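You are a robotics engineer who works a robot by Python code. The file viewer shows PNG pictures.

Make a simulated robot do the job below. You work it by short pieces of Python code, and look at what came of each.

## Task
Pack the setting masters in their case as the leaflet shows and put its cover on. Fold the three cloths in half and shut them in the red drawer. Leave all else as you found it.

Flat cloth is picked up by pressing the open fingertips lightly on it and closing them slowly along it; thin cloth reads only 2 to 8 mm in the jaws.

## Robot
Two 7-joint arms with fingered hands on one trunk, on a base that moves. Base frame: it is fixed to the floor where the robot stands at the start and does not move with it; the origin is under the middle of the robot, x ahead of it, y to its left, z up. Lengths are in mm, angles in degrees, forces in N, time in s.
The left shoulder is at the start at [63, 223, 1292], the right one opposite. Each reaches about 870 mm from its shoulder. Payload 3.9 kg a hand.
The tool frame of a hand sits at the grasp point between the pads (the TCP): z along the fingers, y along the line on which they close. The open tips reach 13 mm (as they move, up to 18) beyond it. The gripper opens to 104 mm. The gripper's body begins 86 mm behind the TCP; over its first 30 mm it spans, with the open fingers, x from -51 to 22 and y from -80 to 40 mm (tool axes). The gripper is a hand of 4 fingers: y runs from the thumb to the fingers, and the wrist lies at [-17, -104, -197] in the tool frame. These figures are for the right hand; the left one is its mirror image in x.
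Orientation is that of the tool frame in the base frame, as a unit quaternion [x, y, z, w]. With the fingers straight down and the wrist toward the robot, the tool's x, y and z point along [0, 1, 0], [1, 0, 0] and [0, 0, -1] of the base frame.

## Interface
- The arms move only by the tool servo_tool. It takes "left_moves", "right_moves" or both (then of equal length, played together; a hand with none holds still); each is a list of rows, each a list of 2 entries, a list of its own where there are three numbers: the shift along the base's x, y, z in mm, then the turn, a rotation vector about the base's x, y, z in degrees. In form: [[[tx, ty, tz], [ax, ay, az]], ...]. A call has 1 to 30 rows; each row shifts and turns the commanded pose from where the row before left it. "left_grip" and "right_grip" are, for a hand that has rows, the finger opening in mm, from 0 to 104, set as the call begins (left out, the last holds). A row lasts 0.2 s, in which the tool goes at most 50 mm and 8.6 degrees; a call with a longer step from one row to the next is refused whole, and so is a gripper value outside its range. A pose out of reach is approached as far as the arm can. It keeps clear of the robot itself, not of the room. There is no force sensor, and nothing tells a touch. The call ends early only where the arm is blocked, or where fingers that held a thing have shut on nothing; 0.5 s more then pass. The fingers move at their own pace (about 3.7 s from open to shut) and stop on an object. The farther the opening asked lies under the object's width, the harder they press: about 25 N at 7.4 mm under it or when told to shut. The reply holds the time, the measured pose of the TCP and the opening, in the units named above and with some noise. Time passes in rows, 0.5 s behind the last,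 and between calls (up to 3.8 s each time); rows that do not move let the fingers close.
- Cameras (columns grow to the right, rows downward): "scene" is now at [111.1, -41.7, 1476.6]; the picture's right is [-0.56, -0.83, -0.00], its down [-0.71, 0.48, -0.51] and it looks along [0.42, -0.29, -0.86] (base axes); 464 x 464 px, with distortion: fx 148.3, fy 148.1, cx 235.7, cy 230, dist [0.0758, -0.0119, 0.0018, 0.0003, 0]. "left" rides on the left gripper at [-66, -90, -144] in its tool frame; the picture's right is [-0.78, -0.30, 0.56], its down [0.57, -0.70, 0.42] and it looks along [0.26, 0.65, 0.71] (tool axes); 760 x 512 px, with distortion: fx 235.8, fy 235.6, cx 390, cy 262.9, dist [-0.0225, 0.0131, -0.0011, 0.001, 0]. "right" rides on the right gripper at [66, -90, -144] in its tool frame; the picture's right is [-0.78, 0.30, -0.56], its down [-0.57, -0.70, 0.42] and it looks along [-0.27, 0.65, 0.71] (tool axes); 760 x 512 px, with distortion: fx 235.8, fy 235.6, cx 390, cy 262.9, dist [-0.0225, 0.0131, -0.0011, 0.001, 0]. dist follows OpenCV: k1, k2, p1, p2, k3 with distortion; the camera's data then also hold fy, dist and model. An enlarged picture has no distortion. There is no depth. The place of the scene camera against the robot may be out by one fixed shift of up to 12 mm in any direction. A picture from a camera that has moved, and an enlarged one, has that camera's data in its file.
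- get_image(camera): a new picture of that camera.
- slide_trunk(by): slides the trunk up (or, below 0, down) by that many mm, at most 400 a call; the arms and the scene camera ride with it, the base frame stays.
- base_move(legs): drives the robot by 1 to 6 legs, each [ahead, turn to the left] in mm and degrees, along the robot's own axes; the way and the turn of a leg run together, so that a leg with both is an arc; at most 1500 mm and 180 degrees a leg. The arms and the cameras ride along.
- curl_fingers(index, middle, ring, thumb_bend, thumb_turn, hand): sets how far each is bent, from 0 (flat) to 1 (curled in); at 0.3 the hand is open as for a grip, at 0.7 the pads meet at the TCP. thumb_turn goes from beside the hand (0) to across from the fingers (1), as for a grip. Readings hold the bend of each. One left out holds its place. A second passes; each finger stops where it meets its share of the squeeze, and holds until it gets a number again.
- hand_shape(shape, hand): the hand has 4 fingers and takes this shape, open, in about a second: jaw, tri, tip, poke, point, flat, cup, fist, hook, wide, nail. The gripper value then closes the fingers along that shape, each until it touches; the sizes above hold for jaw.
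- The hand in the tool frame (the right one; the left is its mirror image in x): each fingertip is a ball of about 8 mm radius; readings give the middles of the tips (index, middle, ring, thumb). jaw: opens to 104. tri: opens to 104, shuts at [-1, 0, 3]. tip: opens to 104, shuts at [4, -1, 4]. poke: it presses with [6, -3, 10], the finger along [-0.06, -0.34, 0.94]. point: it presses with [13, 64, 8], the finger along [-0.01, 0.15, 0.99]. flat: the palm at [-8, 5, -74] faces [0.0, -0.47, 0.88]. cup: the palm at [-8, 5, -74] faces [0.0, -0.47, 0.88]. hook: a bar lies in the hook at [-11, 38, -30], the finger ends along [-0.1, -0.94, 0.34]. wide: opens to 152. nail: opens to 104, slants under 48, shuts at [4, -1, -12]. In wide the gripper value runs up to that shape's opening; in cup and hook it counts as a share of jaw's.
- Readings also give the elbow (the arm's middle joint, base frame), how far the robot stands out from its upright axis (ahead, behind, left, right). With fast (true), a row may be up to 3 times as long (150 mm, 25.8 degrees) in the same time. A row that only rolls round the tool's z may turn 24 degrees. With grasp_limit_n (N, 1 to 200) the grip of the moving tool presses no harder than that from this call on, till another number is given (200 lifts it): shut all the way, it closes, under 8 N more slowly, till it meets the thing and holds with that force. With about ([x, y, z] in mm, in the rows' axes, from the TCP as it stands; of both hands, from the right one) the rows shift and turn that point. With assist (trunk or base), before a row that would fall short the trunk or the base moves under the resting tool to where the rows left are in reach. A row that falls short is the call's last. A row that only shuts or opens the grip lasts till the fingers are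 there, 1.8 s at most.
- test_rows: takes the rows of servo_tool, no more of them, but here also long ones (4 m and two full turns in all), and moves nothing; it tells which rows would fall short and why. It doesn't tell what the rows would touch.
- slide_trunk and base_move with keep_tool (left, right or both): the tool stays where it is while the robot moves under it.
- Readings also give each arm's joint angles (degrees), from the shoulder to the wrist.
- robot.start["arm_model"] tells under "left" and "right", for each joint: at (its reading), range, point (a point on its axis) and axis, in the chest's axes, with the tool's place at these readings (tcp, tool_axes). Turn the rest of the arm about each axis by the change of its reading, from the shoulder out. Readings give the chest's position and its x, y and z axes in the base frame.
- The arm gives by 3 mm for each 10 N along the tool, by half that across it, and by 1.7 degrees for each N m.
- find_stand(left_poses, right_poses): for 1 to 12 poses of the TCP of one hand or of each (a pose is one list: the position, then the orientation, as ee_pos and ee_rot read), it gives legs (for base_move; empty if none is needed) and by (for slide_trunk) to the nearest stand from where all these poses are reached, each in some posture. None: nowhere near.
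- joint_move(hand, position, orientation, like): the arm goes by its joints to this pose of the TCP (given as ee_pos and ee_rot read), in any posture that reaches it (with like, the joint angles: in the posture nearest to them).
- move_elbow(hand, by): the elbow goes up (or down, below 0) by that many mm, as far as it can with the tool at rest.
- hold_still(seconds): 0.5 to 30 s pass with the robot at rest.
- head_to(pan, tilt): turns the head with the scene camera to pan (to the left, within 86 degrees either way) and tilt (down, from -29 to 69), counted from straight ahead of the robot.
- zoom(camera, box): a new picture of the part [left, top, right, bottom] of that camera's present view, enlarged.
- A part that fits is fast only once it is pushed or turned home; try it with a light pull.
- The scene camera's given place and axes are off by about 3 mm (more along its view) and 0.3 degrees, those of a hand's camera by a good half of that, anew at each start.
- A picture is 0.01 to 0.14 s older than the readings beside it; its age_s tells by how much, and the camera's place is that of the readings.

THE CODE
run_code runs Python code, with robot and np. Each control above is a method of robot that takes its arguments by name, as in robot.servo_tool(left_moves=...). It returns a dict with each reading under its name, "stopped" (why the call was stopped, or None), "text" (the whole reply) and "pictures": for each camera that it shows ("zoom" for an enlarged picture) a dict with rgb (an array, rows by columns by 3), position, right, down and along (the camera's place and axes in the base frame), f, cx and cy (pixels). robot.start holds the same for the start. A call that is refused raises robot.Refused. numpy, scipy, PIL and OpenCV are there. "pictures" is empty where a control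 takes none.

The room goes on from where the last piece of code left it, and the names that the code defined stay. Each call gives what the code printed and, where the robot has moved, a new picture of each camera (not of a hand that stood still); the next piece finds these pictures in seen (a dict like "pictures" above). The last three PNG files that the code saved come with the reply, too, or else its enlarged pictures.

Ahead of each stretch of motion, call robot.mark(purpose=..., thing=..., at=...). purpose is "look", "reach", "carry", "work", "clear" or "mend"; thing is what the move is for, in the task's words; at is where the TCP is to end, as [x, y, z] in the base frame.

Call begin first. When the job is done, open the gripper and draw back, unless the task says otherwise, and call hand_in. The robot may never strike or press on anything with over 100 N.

Request:
begin()

```text
The code runs in /workdir/runs/start0.
time: 0.0
left_ee_pos: [299.2, -48.0, 922.1]
left_ee_rot: [0.706, 0.708, -0.001, 0.004]
left_finger_gap: 103.7
left_shape: jaw
left_bend: [0.3, 0.3, 0.3, 0.3, 0.98]
left_fingertips: [[-12.2, 59.0, 2.7], [11.0, 59.7, 3.7], [35.1, 60.0, -0.7], [0.5, -60.4, 0.8]]
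left_joint angles: [-19.6, 5.3, -68.7, 121.0, -46.3, -85.6, 53.7]
left_elbow: [-20.0, 218.0, 1013.0]
right_ee_pos: [407.7, -454.4, 897.1]
right_ee_rot: [0.71, 0.705, -0.002, 0.001]
right_finger_gap: 103.7
right_shape: jaw
right_bend: [0.3, 0.3, 0.3, 0.3, 0.98]
right_fingertips: [[12.3, 58.6, 2.2], [-11.0, 60.2, 5.0], [-35.1, 59.2, 0.0], [0.5, -59.7, 1.9]]
right_joint angles: [-41.6, 89.1, -5.3, 117.9, 25.2, -20.2, 60.2]
right_elbow: [17.1, -510.0, 1291.1]
trunk travel left (down, up): [-743.0, 197.0]
robot x, y, heading: [-1.5, 1.0, 0.2]
stands out: [480.0, 240.0, 300.0, 570.0]
chest position: [-0.0, -0.3, 1290.3]
chest axes: [[1.0, 0.0, -0.0001], [0.0, 1.0, 0.0002], [0.0001, -0.0002, 1.0]]
head pan, tilt: [-34.2, 59.2]
at 0 s; pictures: scene, right, left
```

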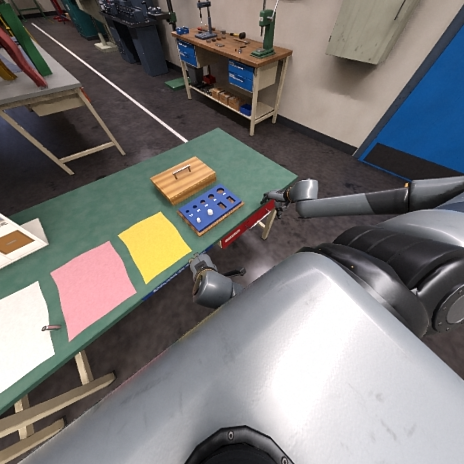

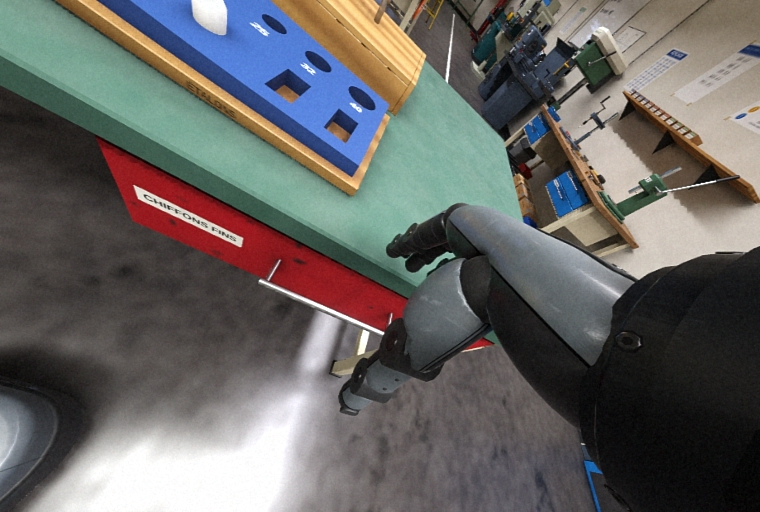

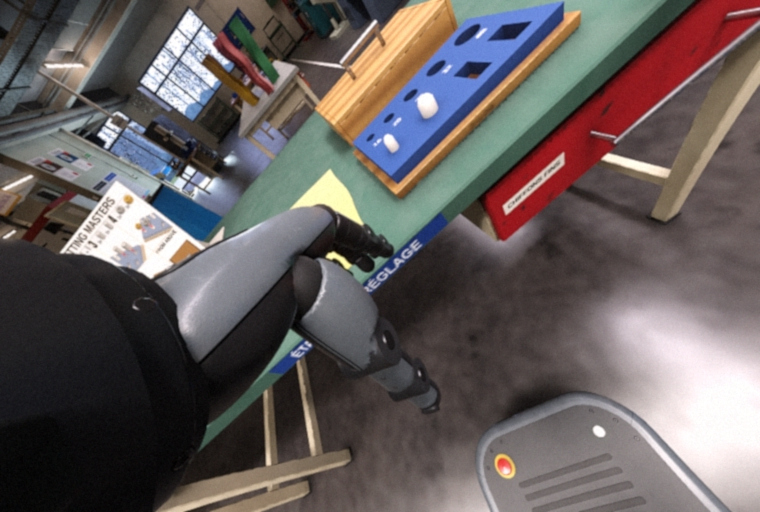

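```python
import json
print(robot.start.keys())
for k,v in robot.start['pictures'].items():
    print(k,{a:(b if a!='rgb' else b.shape) for a,b in v.items()})
print(json.dumps(robot.start['arm_model'],default=lambda o:o.tolist())[:3000])
r=robot.zoom(camera='scene',box=[140,145,260,265])
r=robot.zoom(camera='scene',box=[0,190,120,310])
r=robot.zoom(camera='scene',box=[0,260,140,400])
```

```text
dict_keys(['stopped', 'text', 'time', 'left_ee_pos', 'left_ee_rot', 'left_finger_gap', 'left_shape', 'left_bend', 'left_fingertips', 'left_joint angles', 'left_elbow', 'right_ee_pos', 'right_ee_rot', 'right_finger_gap', 'right_shape', 'right_bend', 'right_fingertips', 'right_joint angles', 'right_elbow', 'trunk travel left (down, up)', 'robot x, y, heading', 'stands out', 'chest position', 'chest axes', 'head pan, tilt', 'pictures', 'arm_model'])
scene {'position': array([ 111.1,  -41.7, 1476.6]), 'right': array([-5.623e-01, -8.270e-01, -1.000e-04]), 'down': array([-0.7103,  0.483 , -0.512 ]), 'along': array([ 0.4234, -0.2878, -0.859 ]), 'f': 148.3, 'cx': 235.7, 'cy': 230.0, 'fy': 148.1, 'dist': array([ 0.0758, -0.0119,  0.0018,  0.0003,  0.    ]), 'model': 'radial', 'age_s': 0.107, 'rgb': (464, 464, 3)}
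right {'position': array([ 319.4, -387. , 1040.5]), 'right': array([ 0.2932, -0.7751,  0.5597]), 'down': array([-0.7058, -0.5704, -0.4201]), 'along': array([ 0.6448, -0.2718, -0.7143]), 'f': 235.8, 'cx': 390.0, 'cy': 262.9, 'fy': 235.6, 'dist': array([-0.0225,  0.0131, -0.0011,  0.001 ,  0.    ]), 'model': 'radial', 'age_s': 0.127, 'rgb': (512, 760, 3)}
left {'position': array([ 210.6, -114. , 1066.3]), 'right': array([-0.2921, -0.7806, -0.5526]), 'down': array([-0.702 ,  0.5674, -0.4304]), 'along': array([ 0.6495,  0.2622, -0.7137]), 'f': 235.8, 'cx': 390.0, 'cy': 262.9, 'fy': 235.6, 'dist': array([-0.0225,  0.0131, -0.0011,  0.001 ,  0.    ]), 'model': 'radial', 'age_s': 0.117, 'rgb': (512, 760, 3)}
{"left": {"at": [-19.58, 5.25, -68.7, 120.98, -46.32, -85.64, 53.67], "range": [[-66.0, 170.0], [-23.0, 147.0], [-147.0, 147.0], [2.0, 144.0], [-164.0, 164.0], [-115.0, 115.0], [-172.0, 172.0]], "point": [[69.9, 153.8, 0.0], [63.0, 222.9, 1.2], [34.6, 229.4, -80.5], [-19.6, 218.0, -277.5], [34.7, 119.0, -271.7], [194.1, -29.6, -171.8], [227.4, -29.9, -215.6]], "axis": [[0.0, -0.9554, -0.2954], [0.9422, 0.099, -0.3201], [0.3278, -0.0746, 0.9418], [-0.8526, -0.4527, 0.2609], [-0.5176, 0.8002, -0.303], [-0.6406, -0.5972, -0.4828], [-0.6049, 0.0052, 0.7963]], "slides": [false, false, false, false, false, false, false], "tcp": [299.3, -47.8, -367.8], "tool_axes": [[-0.0016, 1.0, -0.0077], [1.0, 0.0016, 0.0039], [0.0039, -0.0077, -1.0]]}, "right": {"at": [-41.58, 89.07, -5.32, 117.9, 25.19, -20.24, 60.2], "range": [[-66.0, 170.0], [-23.0, 147.0], [-147.0, 147.0], [2.0, 144.0], [-164.0, 164.0], [-115.0, 115.0], [-172.0, 172.0]], "point": [[69.9, -153.3, 0.1], [56.3, -221.3, 5.1], [38.4, -306.0, 10.2], [17.0, -509.3, 1.1], [97.9, -505.8, -77.9], [303.3, -469.0, -195.9], [336.3, -469.5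, -239.9]], "axis": [[0.0, -0.9553, 0.2957], [-0.7481, 0.1962, 0.6339], [-0.2064, -0.9767, 0.0588], [0.6974, -0.1047, 0.709], [0.7031, 0.2915, -0.6486], [0.6901, -0.4994, 0.5238], [0.6005, -0.0088, -0.7996]], "slides": [false, false, false, false, false, false, false], "tcp": [407.6, -454.1, -392.7], "tool_axes": [[0.0076, 1.0, -0.0054], [1.0, -0.0076, -0.0016], [-0.0017, -0.0053, -1.0]]}}
at 0 s; pictures: 002_zoom.png, 003_zoom.png, 004_zoom.png
```

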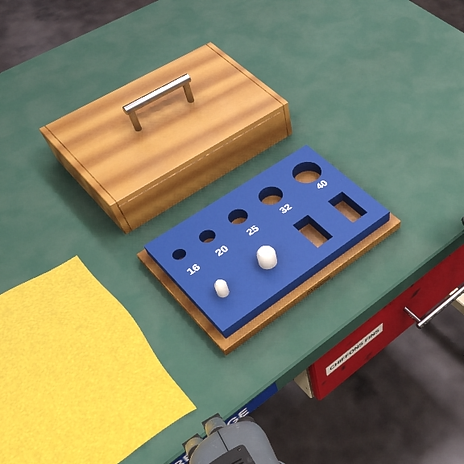

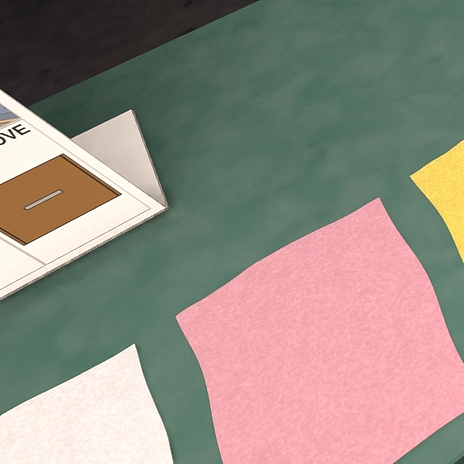

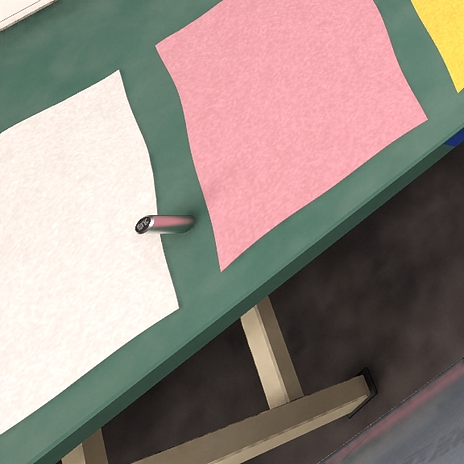

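```python
S0=robot.start['pictures']
robot.mark(purpose='look',thing='leaflet and setting masters',at=[299,-48,922])
r=robot.head_to(pan=35,tilt=45)
print(r['text'])
```

```text
time: 1.8
left_ee_pos: [299.2, -48.0, 922.1]
left_ee_rot: [0.706, 0.708, -0.001, 0.004]
left_finger_gap: 103.7
left_shape: jaw
left_bend: [0.3, 0.3, 0.3, 0.3, 0.98]
left_fingertips: [[-12.2, 59.0, 2.7], [11.0, 59.7, 3.7], [35.1, 60.0, -0.7], [0.5, -60.4, 0.8]]
left_joint angles: [-19.6, 5.3, -68.7, 121.0, -46.3, -85.6, 53.7]
left_elbow: [-20.0, 218.0, 1013.0]
right_ee_pos: [407.6, -454.4, 897.1]
right_ee_rot: [0.71, 0.705, -0.002, 0.001]
right_finger_gap: 103.7
right_shape: jaw
right_bend: [0.3, 0.3, 0.3, 0.3, 0.98]
right_fingertips: [[12.3, 58.6, 2.2], [-11.0, 60.2, 5.0], [-35.1, 59.2, 0.0], [0.5, -59.7, 1.9]]
right_joint angles: [-41.6, 89.1, -5.3, 117.9, 25.2, -20.2, 60.2]
right_elbow: [17.1, -510.0, 1291.1]
trunk travel left (down, up): [-743.0, 197.0]
robot x, y, heading: [-1.5, 1.0, 0.2]
stands out: [480.0, 240.0, 300.0, 570.0]
chest position: [-0.0, -0.3, 1290.3]
chest axes: [[1.0, 0.0, 0.0], [0.0, 1.0, 0.0002], [0.0, -0.0002, 1.0]]
head pan, tilt: [35.0, 45.0]
at 2 s; pictures: scene
```

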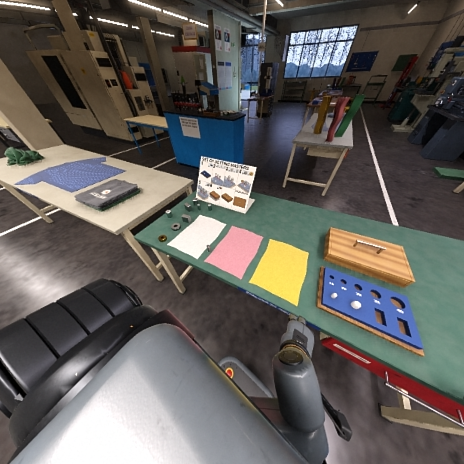

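```python
S1=dict(seen)
z1=robot.zoom(camera='scene',box=[185,145,265,225])['pictures']['zoom']
z2=robot.zoom(camera='scene',box=[145,185,225,265])['pictures']['zoom']
z3=robot.zoom(camera='scene',box=[300,220,440,360])['pictures']['zoom']
print({a:(b if a!='rgb' else b.shape) for a,b in z1.items()})
```

```text
{'position': array([ 123.7,   51.3, 1497.1]), 'right': array([ 5.734e-01, -8.193e-01, -2.000e-04]), 'down': array([-0.579 , -0.4051, -0.7076]), 'along': array([ 0.5796,  0.4058, -0.7067]), 'f': 865.9, 'cx': 293.4, 'cy': 490.0, 'age_s': 0.124, 'rgb': (464, 464, 3)}
at 2 s; pictures: 007_zoom.png, 008_zoom.png, 009_zoom.png
```

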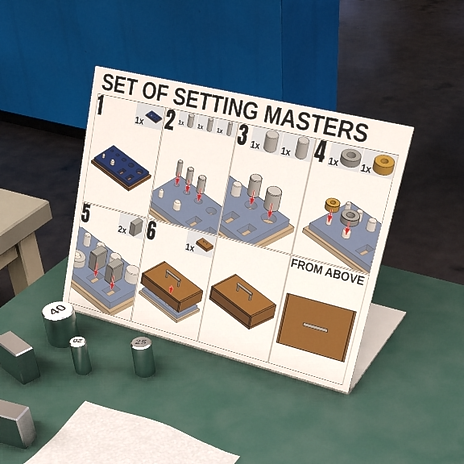

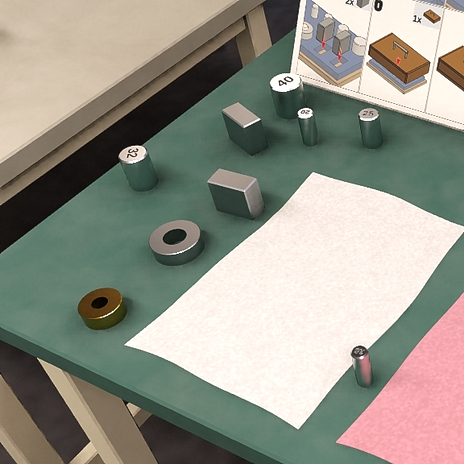

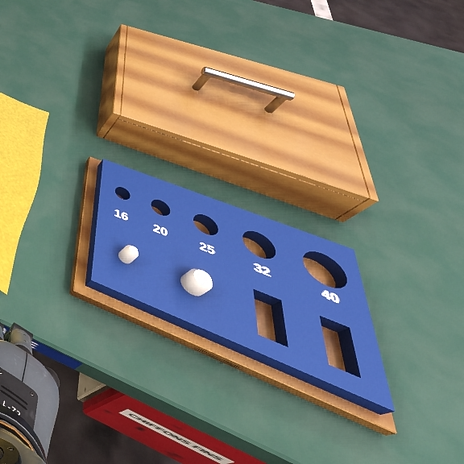

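```python
from PIL import Image
import cv2
def save(name,rgb,scale=1):
    im=Image.fromarray(rgb)
    if scale!=1: im=im.resize((int(im.width*scale),int(im.height*scale)),Image.LANCZOS)
    im.save(name)
a=robot.zoom(camera='scene',box=[196,154,230,188])['pictures']['zoom']
b=robot.zoom(camera='scene',box=[222,160,258,196])['pictures']['zoom']
c=robot.zoom(camera='scene',box=[194,176,234,216])['pictures']['zoom']
save('a.png',a['rgb'],2);save('b.png',b['rgb'],2);save('c.png',c['rgb'],2)
```

```text
at 2 s; pictures: a.png, b.png, c.png
```

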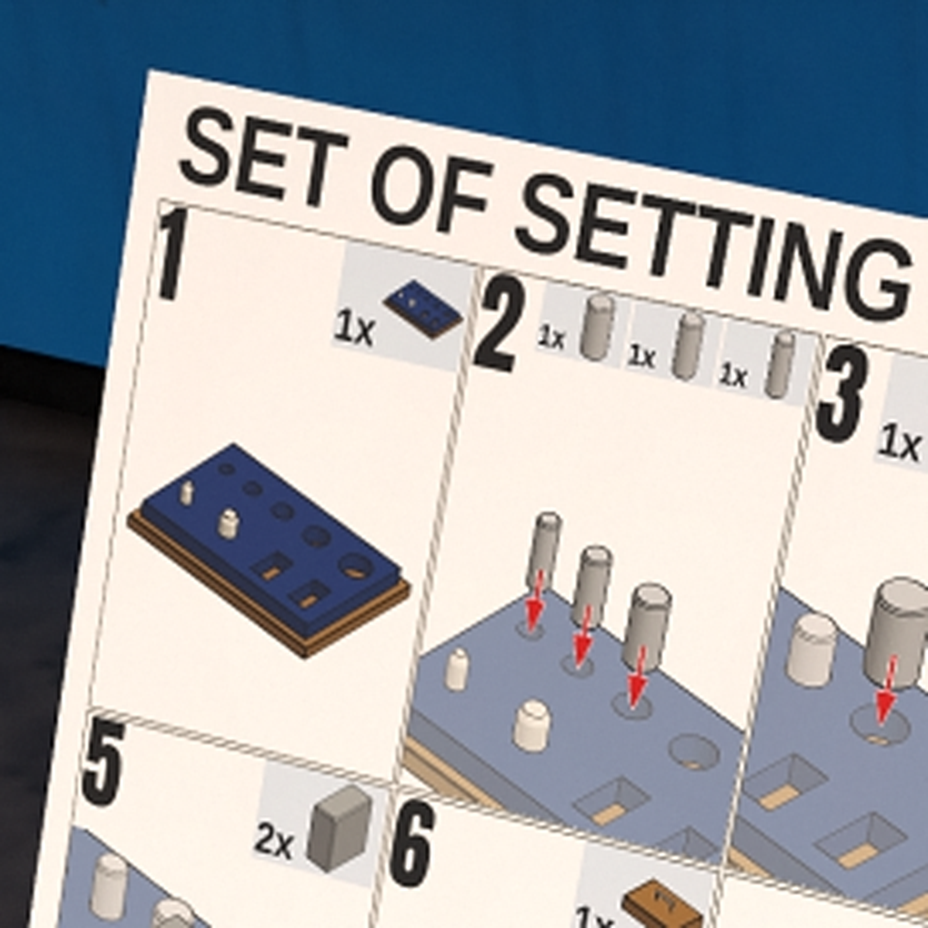

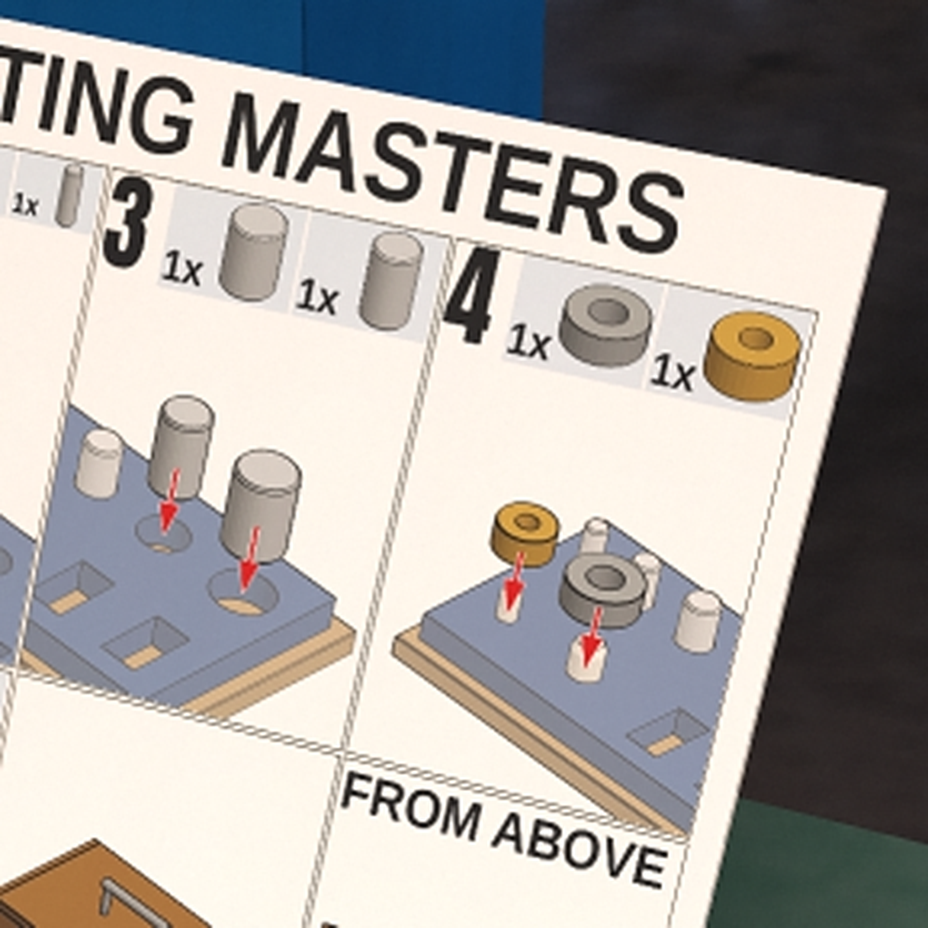

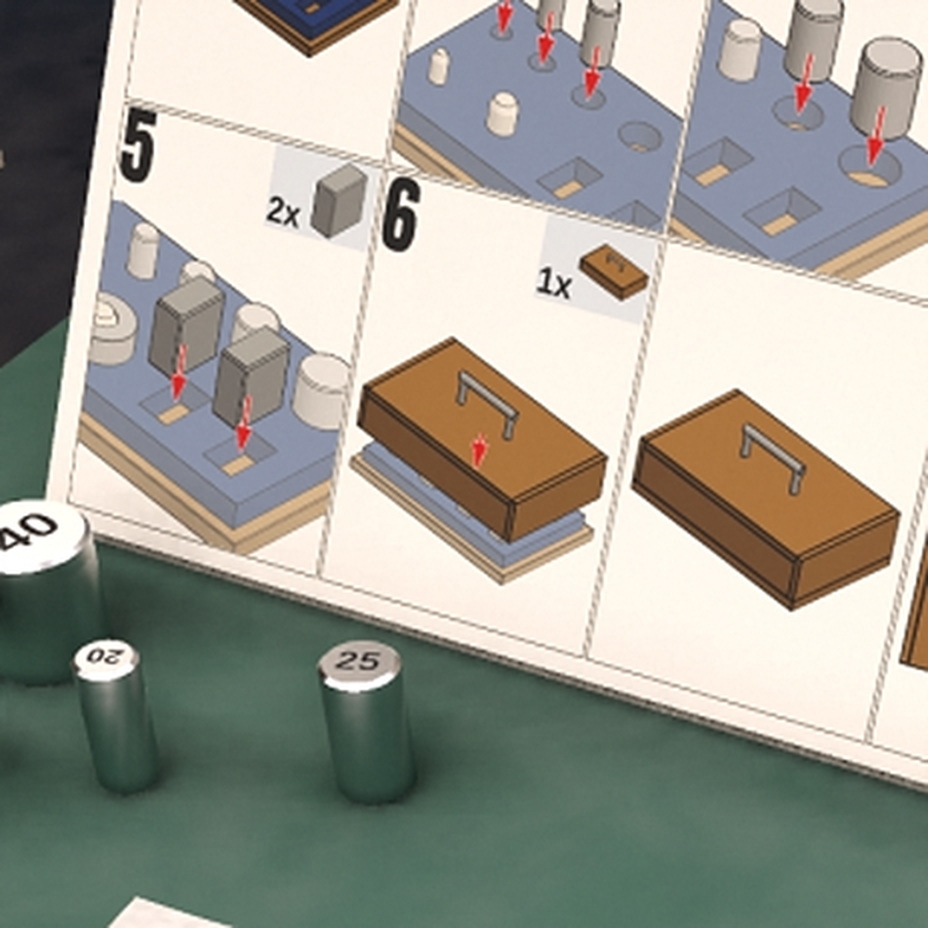

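```python
from scipy.spatial.transform import Rotation as Rot
from scipy.optimize import least_squares
from PIL import ImageDraw
np.set_printoptions(precision=1,suppress=True,linewidth=150)
def Kd(p):
    K=np.array([[p['f'],0,p['cx']],[0,p.get('fy',p['f']),p['cy']],[0,0,1.]])
    d=np.array(p['dist'],float) if 'dist' in p and p['dist'] is not None else np.zeros(5)
    return K,d
def Rc(p): return np.array([p['right'],p['down'],p['along']],float).T
def ray(p,uv):
    K,d=Kd(p)
    xy=cv2.undistortPointsIter(np.array([[uv]],float),K,d,None,None,(cv2.TERM_CRITERIA_COUNT|cv2.TERM_CRITERIA_EPS,100,1e-9))[0,0]
    v=Rc(p)@np.array([xy[0],xy[1],1.]); return np.array(p['position'],float),v/np.linalg.norm(v)
def proj(p,P):
    K,d=Kd(p); P=np.atleast_2d(np.array(P,float))
    X=(P-np.array(p['position']))@Rc(p)
    uv=cv2.projectPoints(X,np.zeros(3),np.zeros(3),K,d)[0][:,0]
    return uv if len(uv)>1 else uv[0]
def onz(p,uv,z):
    o,v=ray(p,uv); return o+v*(z-o[2])/v[2]
def tri(*obs):
    A=np.zeros((3,3));b=np.zeros(3);rs=[]
    for p,uv in obs:
        o,v=ray(p,uv);M=np.eye(3)-np.outer(v,v);A+=M;b+=M@o;rs.append((o,M))
    P=np.linalg.solve(A,b); return P,[round(float(np.linalg.norm(M@(P-o))),1) for o,M in rs]
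def Z(cam,box): return robot.zoom(camera=cam,box=[int(x) for x in box])['pictures']['zoom']
def grid(p,name,scale=2,step=50):
    im=Image.fromarray(p['rgb']); im=im.resize((im.width*scale,im.height*scale),Image.LANCZOS)
    d=ImageDraw.Draw(im)
    for x in range(0,im.width//scale,step):
        d.line([(x*scale+scale/2,0),(x*scale+scale/2,8)],fill=(255,0,0)); d.text((x*scale+2,9),str(x),fill=(255,0,0))
    for y in range(0,im.height//scale,step):
        d.line([(0,y*scale+scale/2),(8,y*scale+scale/2)],fill=(255,0,0)); d.text((10,y*scale),str(y),fill=(255,0,0))
    im.save(name)
zl=Z('left',[340,0,600,210]); zr=Z('right',[160,0,440,210])
print(zl['rgb'].shape,zr['rgb'].shape)
save('a.png',zl['rgb']);save('b.png',zr['rgb']);save('c.png',z3['rgb'],2)
```

```text
(511, 760, 3) (511, 760, 3)
at 2 s; pictures: a.png, b.png, c.png
```

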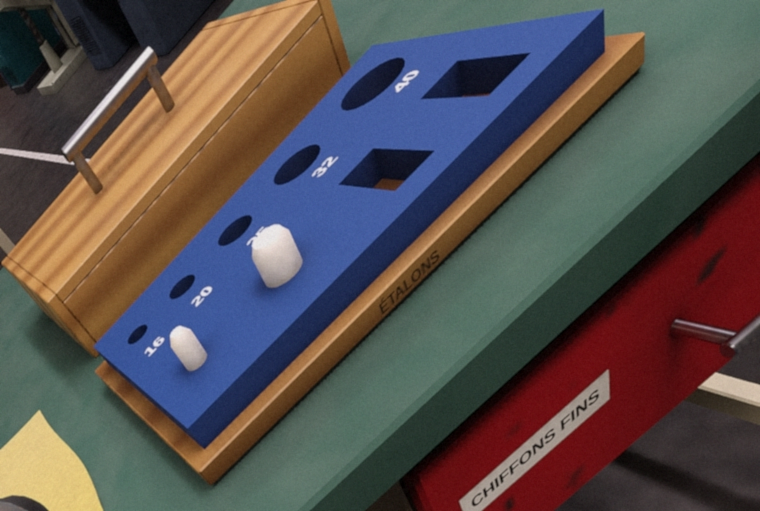

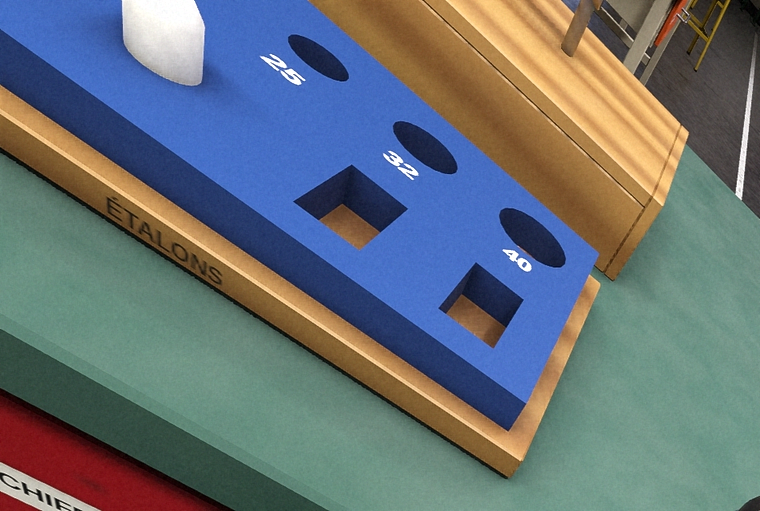

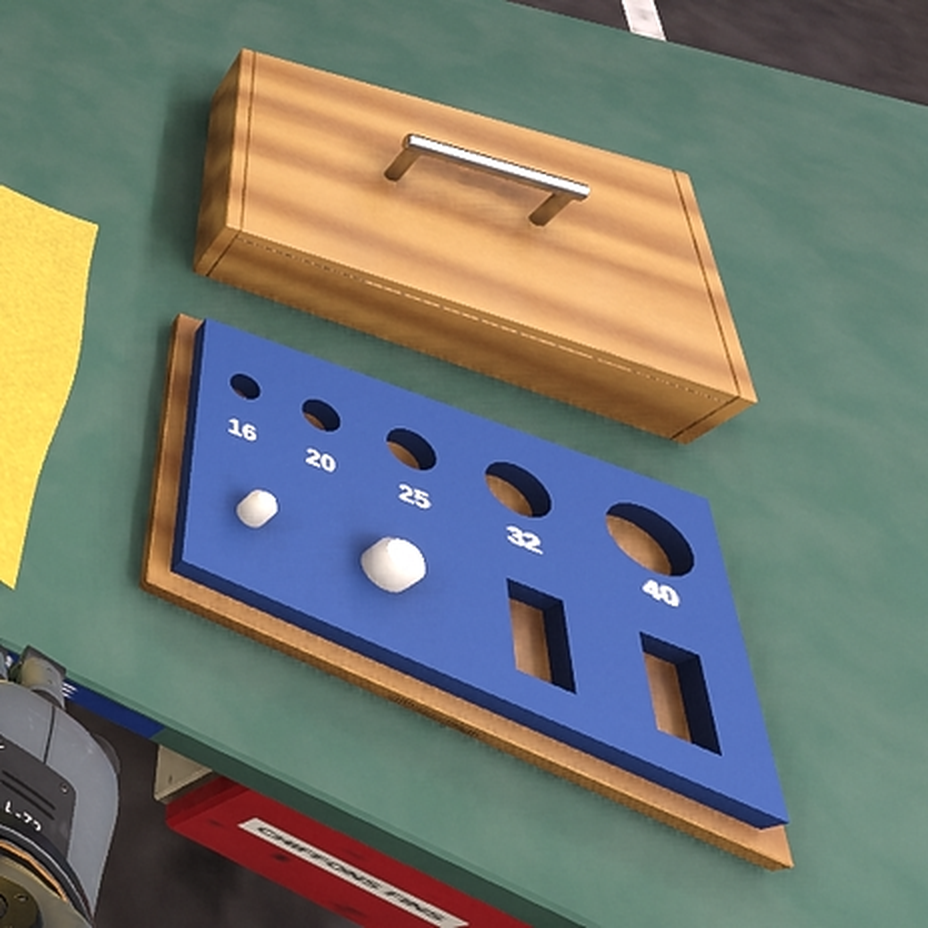

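```python
def h(u,v,s=2): return ((u+.5)/s-.5,(v+.5)/s-.5)
F={'nr':[(604,10),(526,404),(789,822)],'fr':[(372,45),(599,252),(709,498)],'nl':[(189,432),None,(182,565)],'fl':[(96,343),None,(205,320)],
's1fl':[(340,184),(352,164),(507,578)],'s1fr':[(373,149),(407,209),(563,599)],'s1nr':[(434,151),(359,250),(577,694)],'s1nl':[(393,191),(293,202),(515,668)],
's2fl':[(421,98),(474,263),(640,631)],'s2fr':[(456,61),(523,299),(701,654)],'s2nr':[(530,53),(494,348),(722,755)],'s2nl':[(490,94),(439,309),(657,728)],
'h40':[(373,83),(532,237),(650,539)],'h32':[(297,164),(425,147),(518,489)],'h25':[(235,230),(318,58),(411,449)],'h20':[(182,286),None,(321,414)],'h16':[(137,334),None,(245,386)],
'wood_nr_top':[(644,33),(524,458),(794,865)],'wood_nr_bot':[(644,65),(513,478),None],'blue_nr_bot':[(604,52),(510,431),None]}
for k,(a,b,c) in F.items():
    o=[]
    if a:o.append((zl,a))
    if b:o.append((zr,b))
    if c:o.append((z3,h(*c)))
    s=str(tri(*o))
    if a and b: s+='  hands '+str(tri((zl,a),(zr,b)))
    print(k,s)
```

```text
nr (array([ 537. , -367.8,  889. ]), [2.9, 3.8, 5.8])  hands (array([ 541.8, -370.8,  888.9]), [0.7, 0.7])
fr (array([ 710.1, -342.5,  889.4]), [3.3, 3.6, 4.9])  hands (array([ 718.6, -345.1,  888.5]), [1.3, 1.3])
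nl (array([487.8, -95.8, 892.4]), [2.7, 2.7])
fl (array([660.5, -71.6, 892.7]), [4.5, 4.5])
s1fl (array([ 592.1, -249.6,  887.6]), [2.9, 3.8, 6.1])  hands (array([ 596.5, -251.3,  888.2]), [0.4, 0.4])
s1fr (array([ 596.4, -275.2,  887.5]), [3.1, 3.4, 5.5])  hands (array([ 601. , -276.9,  887.8]), [0.9, 0.9])
s1nr (array([ 545.5, -282.7,  887.9]), [3.1, 3.7, 6.0])  hands (array([ 550. , -284.5,  888.2]), [0.7, 0.7])
s1nl (array([ 542.4, -256.2,  887.2]), [3.7, 3.8, 6.6])  hands (array([ 547. , -258. ,  887.9]), [1.0, 1.0])
s2fl (array([ 599.7, -309.5,  888.6]), [3.5, 3.3, 5.4])  hands (array([ 604.3, -311.6,  888.8]), [1.4, 1.4])
s2fr (array([ 604.2, -335.3,  889. ]), [3.2, 3.4, 5.1])  hands (array([ 610.1, -337.7,  888.6]), [1.2, 1.2])
s2nr (array([ 553.7, -342.9,  888.9]), [3.1, 3.9, 6.0])  hands (array([ 559.1, -345.5,  888.8]), [0.8, 0.8])
s2nl (array([ 549.8, -317.3,  888.4]), [3.3, 3.8, 6.4])  hands (array([ 553.9, -319.8,  889.1]), [0.9, 0.9])
h40 (array([ 661.8, -314.4,  889.1]), [3.4, 3.4, 5.3])  hands (array([ 667.8, -316.6,  889. ]), [1.4, 1.4])
h32 (array([ 654.1, -251.3,  888. ]), [3.4, 3.5, 5.7])  hands (array([ 659.9, -252.8,  888.1]), [1.2, 1.2])
h25 (array([ 647.1, -196.5,  887. ]), [3.5, 3.6, 6.0])  hands (array([ 652.8, -197.5,  887.3]), [1.1, 1.1])
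h20 (array([ 629.1, -144. ,  894. ]), [2.8, 2.8])
h16 (array([ 623.2, -101.6,  893.3]), [2.8, 2.8])
wood_nr_top (array([ 528.5, -380.2,  871.6]), [2.4, 4.2, 6.0])  hands (array([ 533.5, -383.4,  871.1]), [0.1, 0.1])
wood_nr_bot (array([ 534.7, -384.7,  856.7]), [0.0, 0.0])  hands (array([ 534.7, -384.7,  856.7]), [0.0, 0.0])
blue_nr_bot (array([ 543.1, -371.3,  871.3]), [0.7, 0.7])  hands (array([ 543.1, -371.3,  871.3]), [0.7, 0.7])
at 2 s; pictures: none, as the robot has not moved
```

```python
def ortho(p,x0,x1,y0,y1,z,res=1.0,name=None,step=50):
    xs=np.arange(x1,x0,-res); ys=np.arange(y1,y0,-res)
    X,Y=np.meshgrid(xs,ys,indexing='ij'); P=np.stack([X,Y,np.full_like(X,z)],-1).reshape(-1,3)
    C=(P-np.array(p['position']))@Rc(p); K,d=Kd(p)
    x=C[:,0]/C[:,2];y=C[:,1]/C[:,2];r2=x*x+y*y;k=1+d[0]*r2+d[1]*r2**2+d[4]*r2**3
    xd=x*k+2*d[2]*x*y+d[3]*(r2+2*x*x); yd=y*k+d[2]*(r2+2*y*y)+2*d[3]*x*y
    u=K[0,0]*xd+K[0,2];v=K[1,1]*yd+K[1,2];bad=(C[:,2]<1)|(r2>5);u[bad]=-9;v[bad]=-9
    im=cv2.remap(p['rgb'],u.reshape(X.shape).astype('f'),v.reshape(X.shape).astype('f'),cv2.INTER_CUBIC)
    if name:
        I=Image.fromarray(im);D=ImageDraw.Draw(I,'RGBA')
        for x in np.arange(np.ceil(x0/step)*step,x1,step):
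            D.line([(0,(x1-x)/res),(I.width,(x1-x)/res)],fill=(255,255,255,70));D.text((0,(x1-x)/res),'%d'%x,fill=(255,0,0))
        for y in np.arange(np.ceil(y0/step)*step,y1,step):
            D.line([((y1-y)/res,0),((y1-y)/res,I.height)],fill=(255,255,255,70));D.text(((y1-y)/res,0),'%d'%y,fill=(255,0,0))
        I.save(name)
    return im
zw=Z('scene',[120,150,330,360])
ortho(zw,200,1100,-150,1200,856,1.2,'a.png',100)
ortho(S0['scene'],200,1300,-900,700,856,1.5,'b.png',100)
# scene camera shift from hand-triangulated points
keys=[k for k,(a,b,c) in F.items() if a and b and c]
PP=np.array([tri((zl,F[k][0]),(zr,F[k][1]))[0] for k in keys]); UV=np.array([h(*F[k][2]) for k in keys])
res=least_squares(lambda s:np.r_[(proj(z3,PP-s)-UV).ravel(),s*0.05],np.zeros(3));print(res.x,np.abs(res.fun).max())
```

```text
[ 3.6 -1.9  9.9] 1.6640029705864663
at 2 s; pictures: a.png, b.png
```

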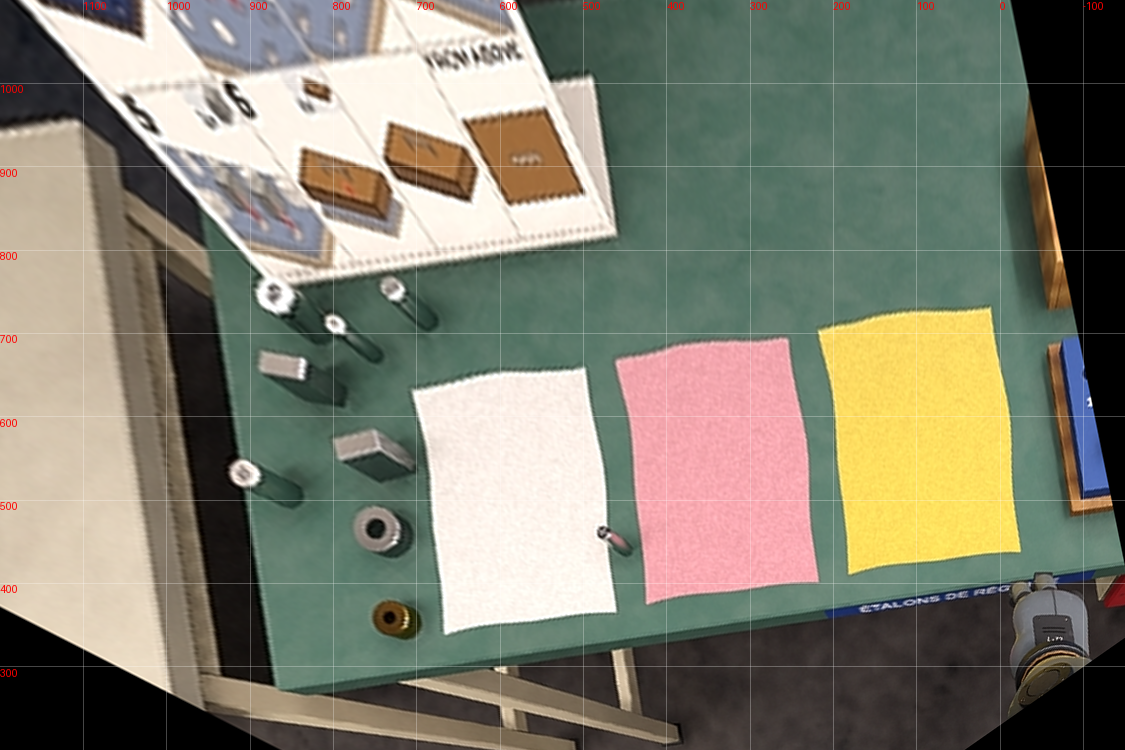

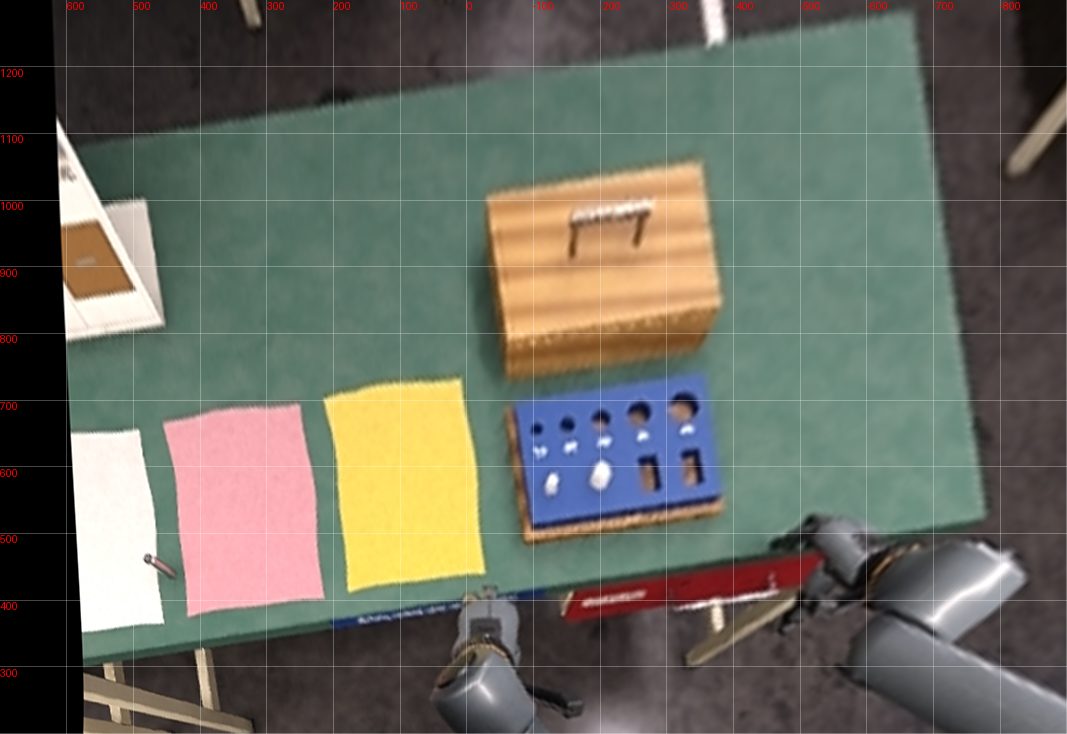

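```python
import time
SH=np.array([3.6,-1.9,9.9])
def fix(p,sh=None):
    q=dict(p); q['position']=np.array(p['position'])+(SH if sh is None else sh); return q
TH=np.radians(8.3); RT=np.array([[np.cos(TH),-np.sin(TH),0],[np.sin(TH),np.cos(TH),0],[0,0,1]])
def T(P): return np.array(P,float)@RT      # base -> table frame (u,v,z)
def B(P): return np.array(P,float)@RT.T    # table -> base
for uv in [(478,450),(500,420),(575,393),(615,400),(660,440),(725,505)]:
    print('base edge',uv,[onz(S0['left'],uv,z)[:2] for z in (150,250,330)])
for uv in [(305,252),(250,287),(200,322),(100,388),(0,462),(350,275),(420,340)]:
    print('chest',uv,[onz(S0['scene'],uv,z)[:2] for z in (1380,1340,1290,1200)])
print('left foot',T(onz(S0['left'],(348,462),0)),T(onz(S0['left'],(305,495),0)),'right foot',T(onz(S0['left'],(662,222),0)),T(onz(S0['right'],(335,375),0)))
za=Z('left',[140,300,460,512]); zb=Z('scene',[120,220,260,360]); zc=Z('left',[440,0,760,260])
save('a.png',za['rgb']);save('b.png',zb['rgb'],2);save('c.png',zc['rgb'])
```

```text
base edge (478, 450) [array([192.9, 192.7]), array([194.8, 159.3]), array([196.4, 132.5])]
base edge (500, 420) [array([238.8,  87.2]), array([235.7,  65.2]), array([233.2,  47.7])]
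base edge (575, 393) [array([ 228. , -139.3]), array([ 226.1, -136.5]), array([ 224.6, -134.3])]
base edge (615, 400) [array([ 184.2, -208. ]), array([ 187.1, -197.7]), array([ 189.4, -189.5])]
base edge (660, 440) [array([  95.1, -224.3]), array([ 107.7, -212.3]), array([ 117.8, -202.7])]
base edge (725, 505) [array([  -3.8, -229.7]), array([  19.6, -217.1]), array([  38.3, -207. ])]
chest (305, 252) [array([ 117.5, -103.5]), array([ 120.2, -129.1]), array([ 123.5, -161.1]), array([ 129.4, -218.6])]
chest (250, 287) [array([120.3, -58.5]), array([124.1, -65.4]), array([128.8, -74.1]), array([137.4, -89.8])]
chest (200, 322) [array([121.7, -25.5]), array([126. , -18.8]), array([131.5, -10.4]), array([141.3,   4.7])]
chest (100, 388) [array([125.6,  20.4]), array([131.6,  46.2]), array([139.1,  78.4]), array([152.6, 136.3])]
chest (0, 462) [array([125.4,  54.3]), array([131.3,  94. ]), array([138.7, 143.7]), array([152. , 233.1])]
chest (350, 275) [array([  92.2, -114.4]), array([  84.3, -144.5]), array([  74.6, -182.1]), array([  56.9, -249.8])]
chest (420, 340) [array([  55.7, -113.7]), array([  32.7, -143.6]), array([   4.1, -180.9]), array([ -47.6, -248. ])]
left foot [440.3 796.2   0. ] [ 436.7 1096.8    0. ] right foot [ 460.4 -804.8    0. ] [ 441.6 -820.     0. ]
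at 2 s; pictures: a.png, b.png, c.png
```

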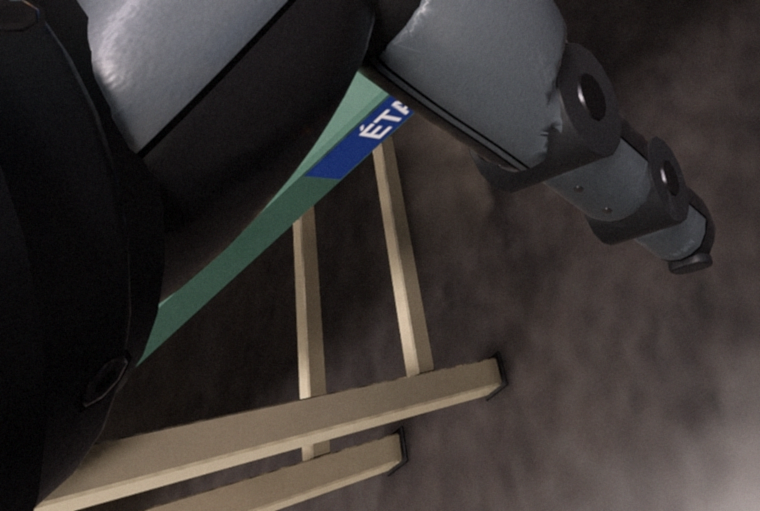

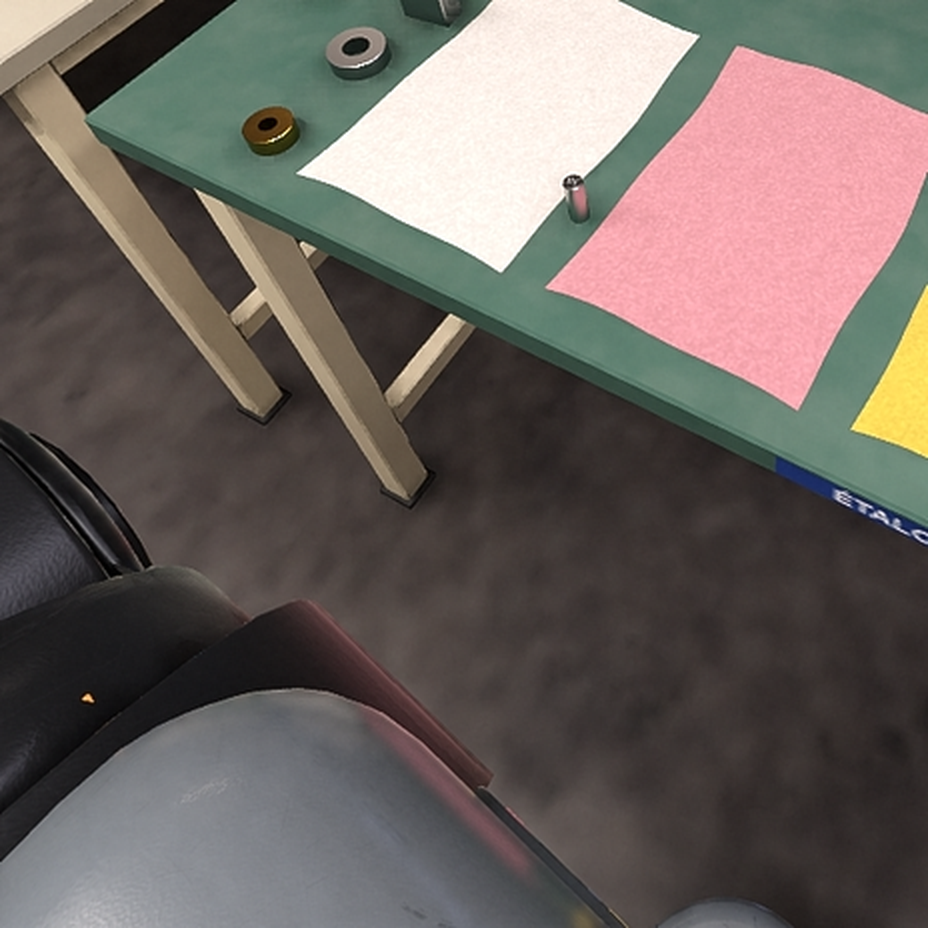

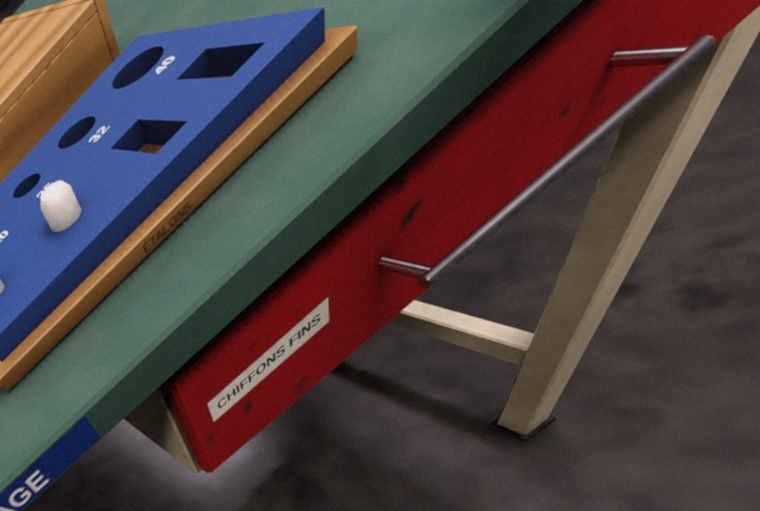

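```python
AM=robot.start['arm_model']
def fk(hand,q,full=False):
    m=AM[hand];R=np.eye(3);t=np.zeros(3);pts=[]
    for i in range(7):
        a=np.array(m['axis'][i]);a=a/np.linalg.norm(a);p=np.array(m['point'][i]);pts.append(R@p+t)
        Ri=Rot.from_rotvec(a*np.radians(q[i]-m['at'][i])).as_matrix()
        t=R@(p-Ri@p)+t;R=R@Ri
    P=R@np.array(m['tcp'])+t;Q=R@np.array(m['tool_axes']).T
    return (P,Q,np.array(pts)) if full else (P,Q)
def Rz(d): return Rot.from_euler('z',d,degrees=True).as_matrix()
R0=np.array([[0,1,0],[1,0,0],[0,0,-1.]]).T
def Rdown(yaw): return Rz(yaw)@R0     # tool y points to base yaw
def ik(hand,P,Q,stand,q0=None,n=1):
    x,y,hd,cz=stand;Rb=Rz(hd);Pl=Rb.T@(np.array(P)-[x,y,cz]);Ql=Rb.T@Q
    lo,hi=np.array(AM[hand]['range']).T;best=None
    for k in range(n):
        s=np.array(AM[hand]['at'] if q0 is None else q0,float) if k==0 else lo+(hi-lo)*(.15+.7*np.random.rand(7))
        s=np.clip(s,lo+2.1,hi-2.1)
        def f(q):
            p,r=fk(hand,q);return np.r_[p-Pl,300*Rot.from_matrix(r@Ql.T).as_rotvec(),0.01*(q-s)]
        r=least_squares(f,s,bounds=(lo+2,hi-2),max_nfev=60);e=np.linalg.norm(r.fun[:6])
        if best is None or e<best[0]-.1:best=(e,r.x)
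        if e<.5:break
    return best
# max shoulder-wrist reach
for e in (2,15,30,45,60):
    q=list(AM['left']['at']);q[3]=e;p=fk('left',q,True)[2];print(e,np.linalg.norm(p[5]-p[1]))
print(fk('left',AM['left']['at'],True)[2])
z2f=fix(z2)
tops={'p16':(360,351),'p20':(305,112),'p25':(369,114),'p32':(132,154),'p40':(285,80)}
bots={'p16':(363,381),'p20':(309,140),'p25':(372,141),'p32':(143,181),'p40':(290,108)}
for k in tops:
    b=onz(z2f,bots[k],856); print(k,b,[onz(z2f,tops[k],z) for z in (901,906,911)])
save('a.png',z2['rgb'],2)
```

```text
2 633.1933011571303
15 630.0376419709338
30 616.4513363259458
45 592.4454811441528
60 558.4472495887621
[[  69.9  153.8    0. ]
 [  63.   222.9    1.2]
 [  34.6  229.4  -80.5]
 [ -19.6  218.  -277.5]
 [  34.7  119.  -271.7]
 [ 194.1  -29.6 -171.8]
 [ 227.4  -29.9 -215.6]]
p16 [446.4 452.9 856. ] [array([447.7, 450. , 901. ]), array([445.1, 446.7, 906. ]), array([442.5, 443.4, 911. ])]
p20 [684.8 760.1 856. ] [array([683.4, 754.5, 901. ]), array([678.8, 748.7, 906. ]), array([674.2, 742.9, 911. ])]
p25 [728.1 694.7 856. ] [array([724.4, 688.8, 901. ]), array([719.4, 683.5, 906. ]), array([714.5, 678.2, 911. ])]
p32 [515.8 863.3 856. ] [array([512.4, 856.8, 901. ]), array([509.3, 850.1, 906. ]), array([506.1, 843.5, 911. ])]
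p40 [719.9 829.2 856. ] [array([718.4, 824.5, 901. ]), array([713.5, 818.1, 906. ]), array([708.6, 811.8, 911. ])]
at 2 s; pictures: a.png
```

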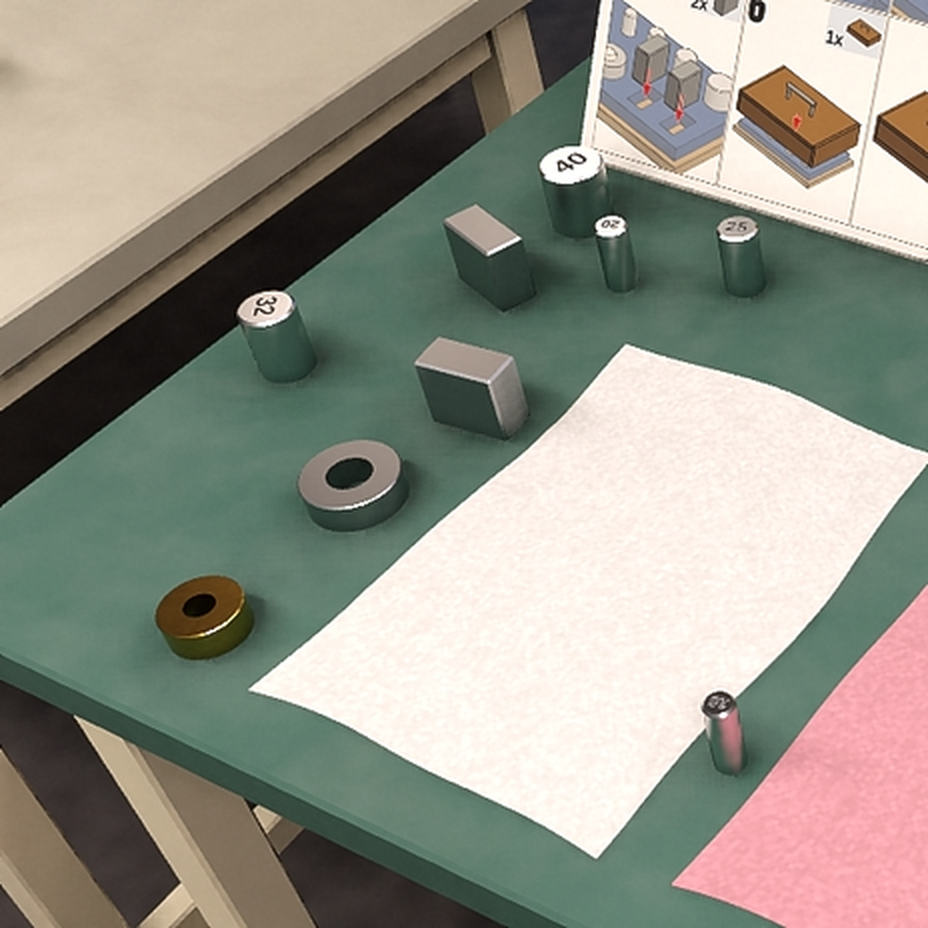

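```python
for uv in [(305,600),(250,620),(490,785),(620,925),(150,567),(190,570)]:
    print(uv,[onz(fix(zb),h(*uv),z)[:2] for z in (1290,1200,1100,1000,950)])
zd=Z('scene',[150,290,330,464]);save('a.png',zd['rgb'],2)
for k,uv,z in [('brass',(199,605),876),('steel',(349,472),876)]: print(k,onz(z2f,h(*uv),z))
for k,c in [('A',[(415,361),(439,338),(511,350),(490,383)]),('B',[(444,219),(476,205),(523,240),(488,254)])]:
    for z in (901,906):
        p=np.array([onz(z2f,h(*x),z) for x in c]);d=np.roll(p,-1,0)-p
        print(k,z,p.mean(0),np.linalg.norm(d,axis=1),np.degrees(np.arctan2(d[:,1],d[:,0])))
print(onz(z2f,h(432,427),856),onz(z2f,h(415,361),901),onz(z2f,h(507,440),856),onz(z2f,h(490,383),901))
for uv in [(70,307),(349,393),(93,67),(414,126),(405,311)]: print('leaf',uv,onz(fix(z1),uv,856),onz(fix(z1),uv,1100))
```

```text
(305, 600) [array([131.7, 163.9]), array([133.5, 211.4]), array([135.5, 264.2]), array([137.5, 317. ]), array([138.5, 343.4])]
(250, 620) [array([123.1, 169.7]), array([121.4, 219.6]), array([119.5, 275.1]), array([117.6, 330.5]), array([116.6, 358.3])]
(490, 785) [array([131. , 111.3]), array([132.6, 137. ]), array([134.3, 165.5]), array([136., 194.]), array([136.8, 208.3])]
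(620, 925) [array([129.7,  79.8]), array([130.6,  92.4]), array([131.7, 106.4]), array([132.8, 120.4]), array([133.4, 127.4])]
(150, 567) [array([117.5, 195. ]), array([113.5, 255.5]), array([109. , 322.6]), array([104.5, 389.7]), array([102.3, 423.3])]
(190, 570) [array([121.9, 187.8]), array([119.6, 245.3]), array([117.1, 309.1]), array([114.6, 372.9]), array([113.4, 404.8])]
brass [359.3 719.4 876. ]
steel [464.5 735.8 876. ]
A 901 [547.3 730.7 901. ] [21.6 43.6 28.5 48.9] [  12.6  -68.9 -155.6  102.7]
A 906 [543.8 725.1 906. ] [21.4 43.2 28.3 48.5] [  12.6  -68.9 -155.6  102.7]
B 901 [636.  813.8 901. ] [21.6 51.1 22.5 49.4] [-12.4 -99.8 163.3  79.3]
B 906 [631.8 807.5 906. ] [21.4 50.7 22.3 49. ] [-12.4 -99.8 163.3  79.3]
[526.4 749.  856. ] [530.1 750.4 901. ] [543.1 706.1 856. ] [540.9 702.7 901. ]
leaf (70, 307) [774.7 870.6 856. ] [ 532.1  562.8 1100. ]
leaf (349, 393) [834.2 462.9 856. ] [ 569.2  307.9 1100. ]
leaf (93, 67) [1443.3 1480.1  856. ] [ 950.1  943.8 1100. ]
leaf (414, 126) [1563.4  784.2  856. ] [1025.1  508.8 1100. ]
leaf (405, 311) [1025.4  495.4  856. ] [ 688.8  328.2 1100. ]
at 2 s; pictures: a.png
```

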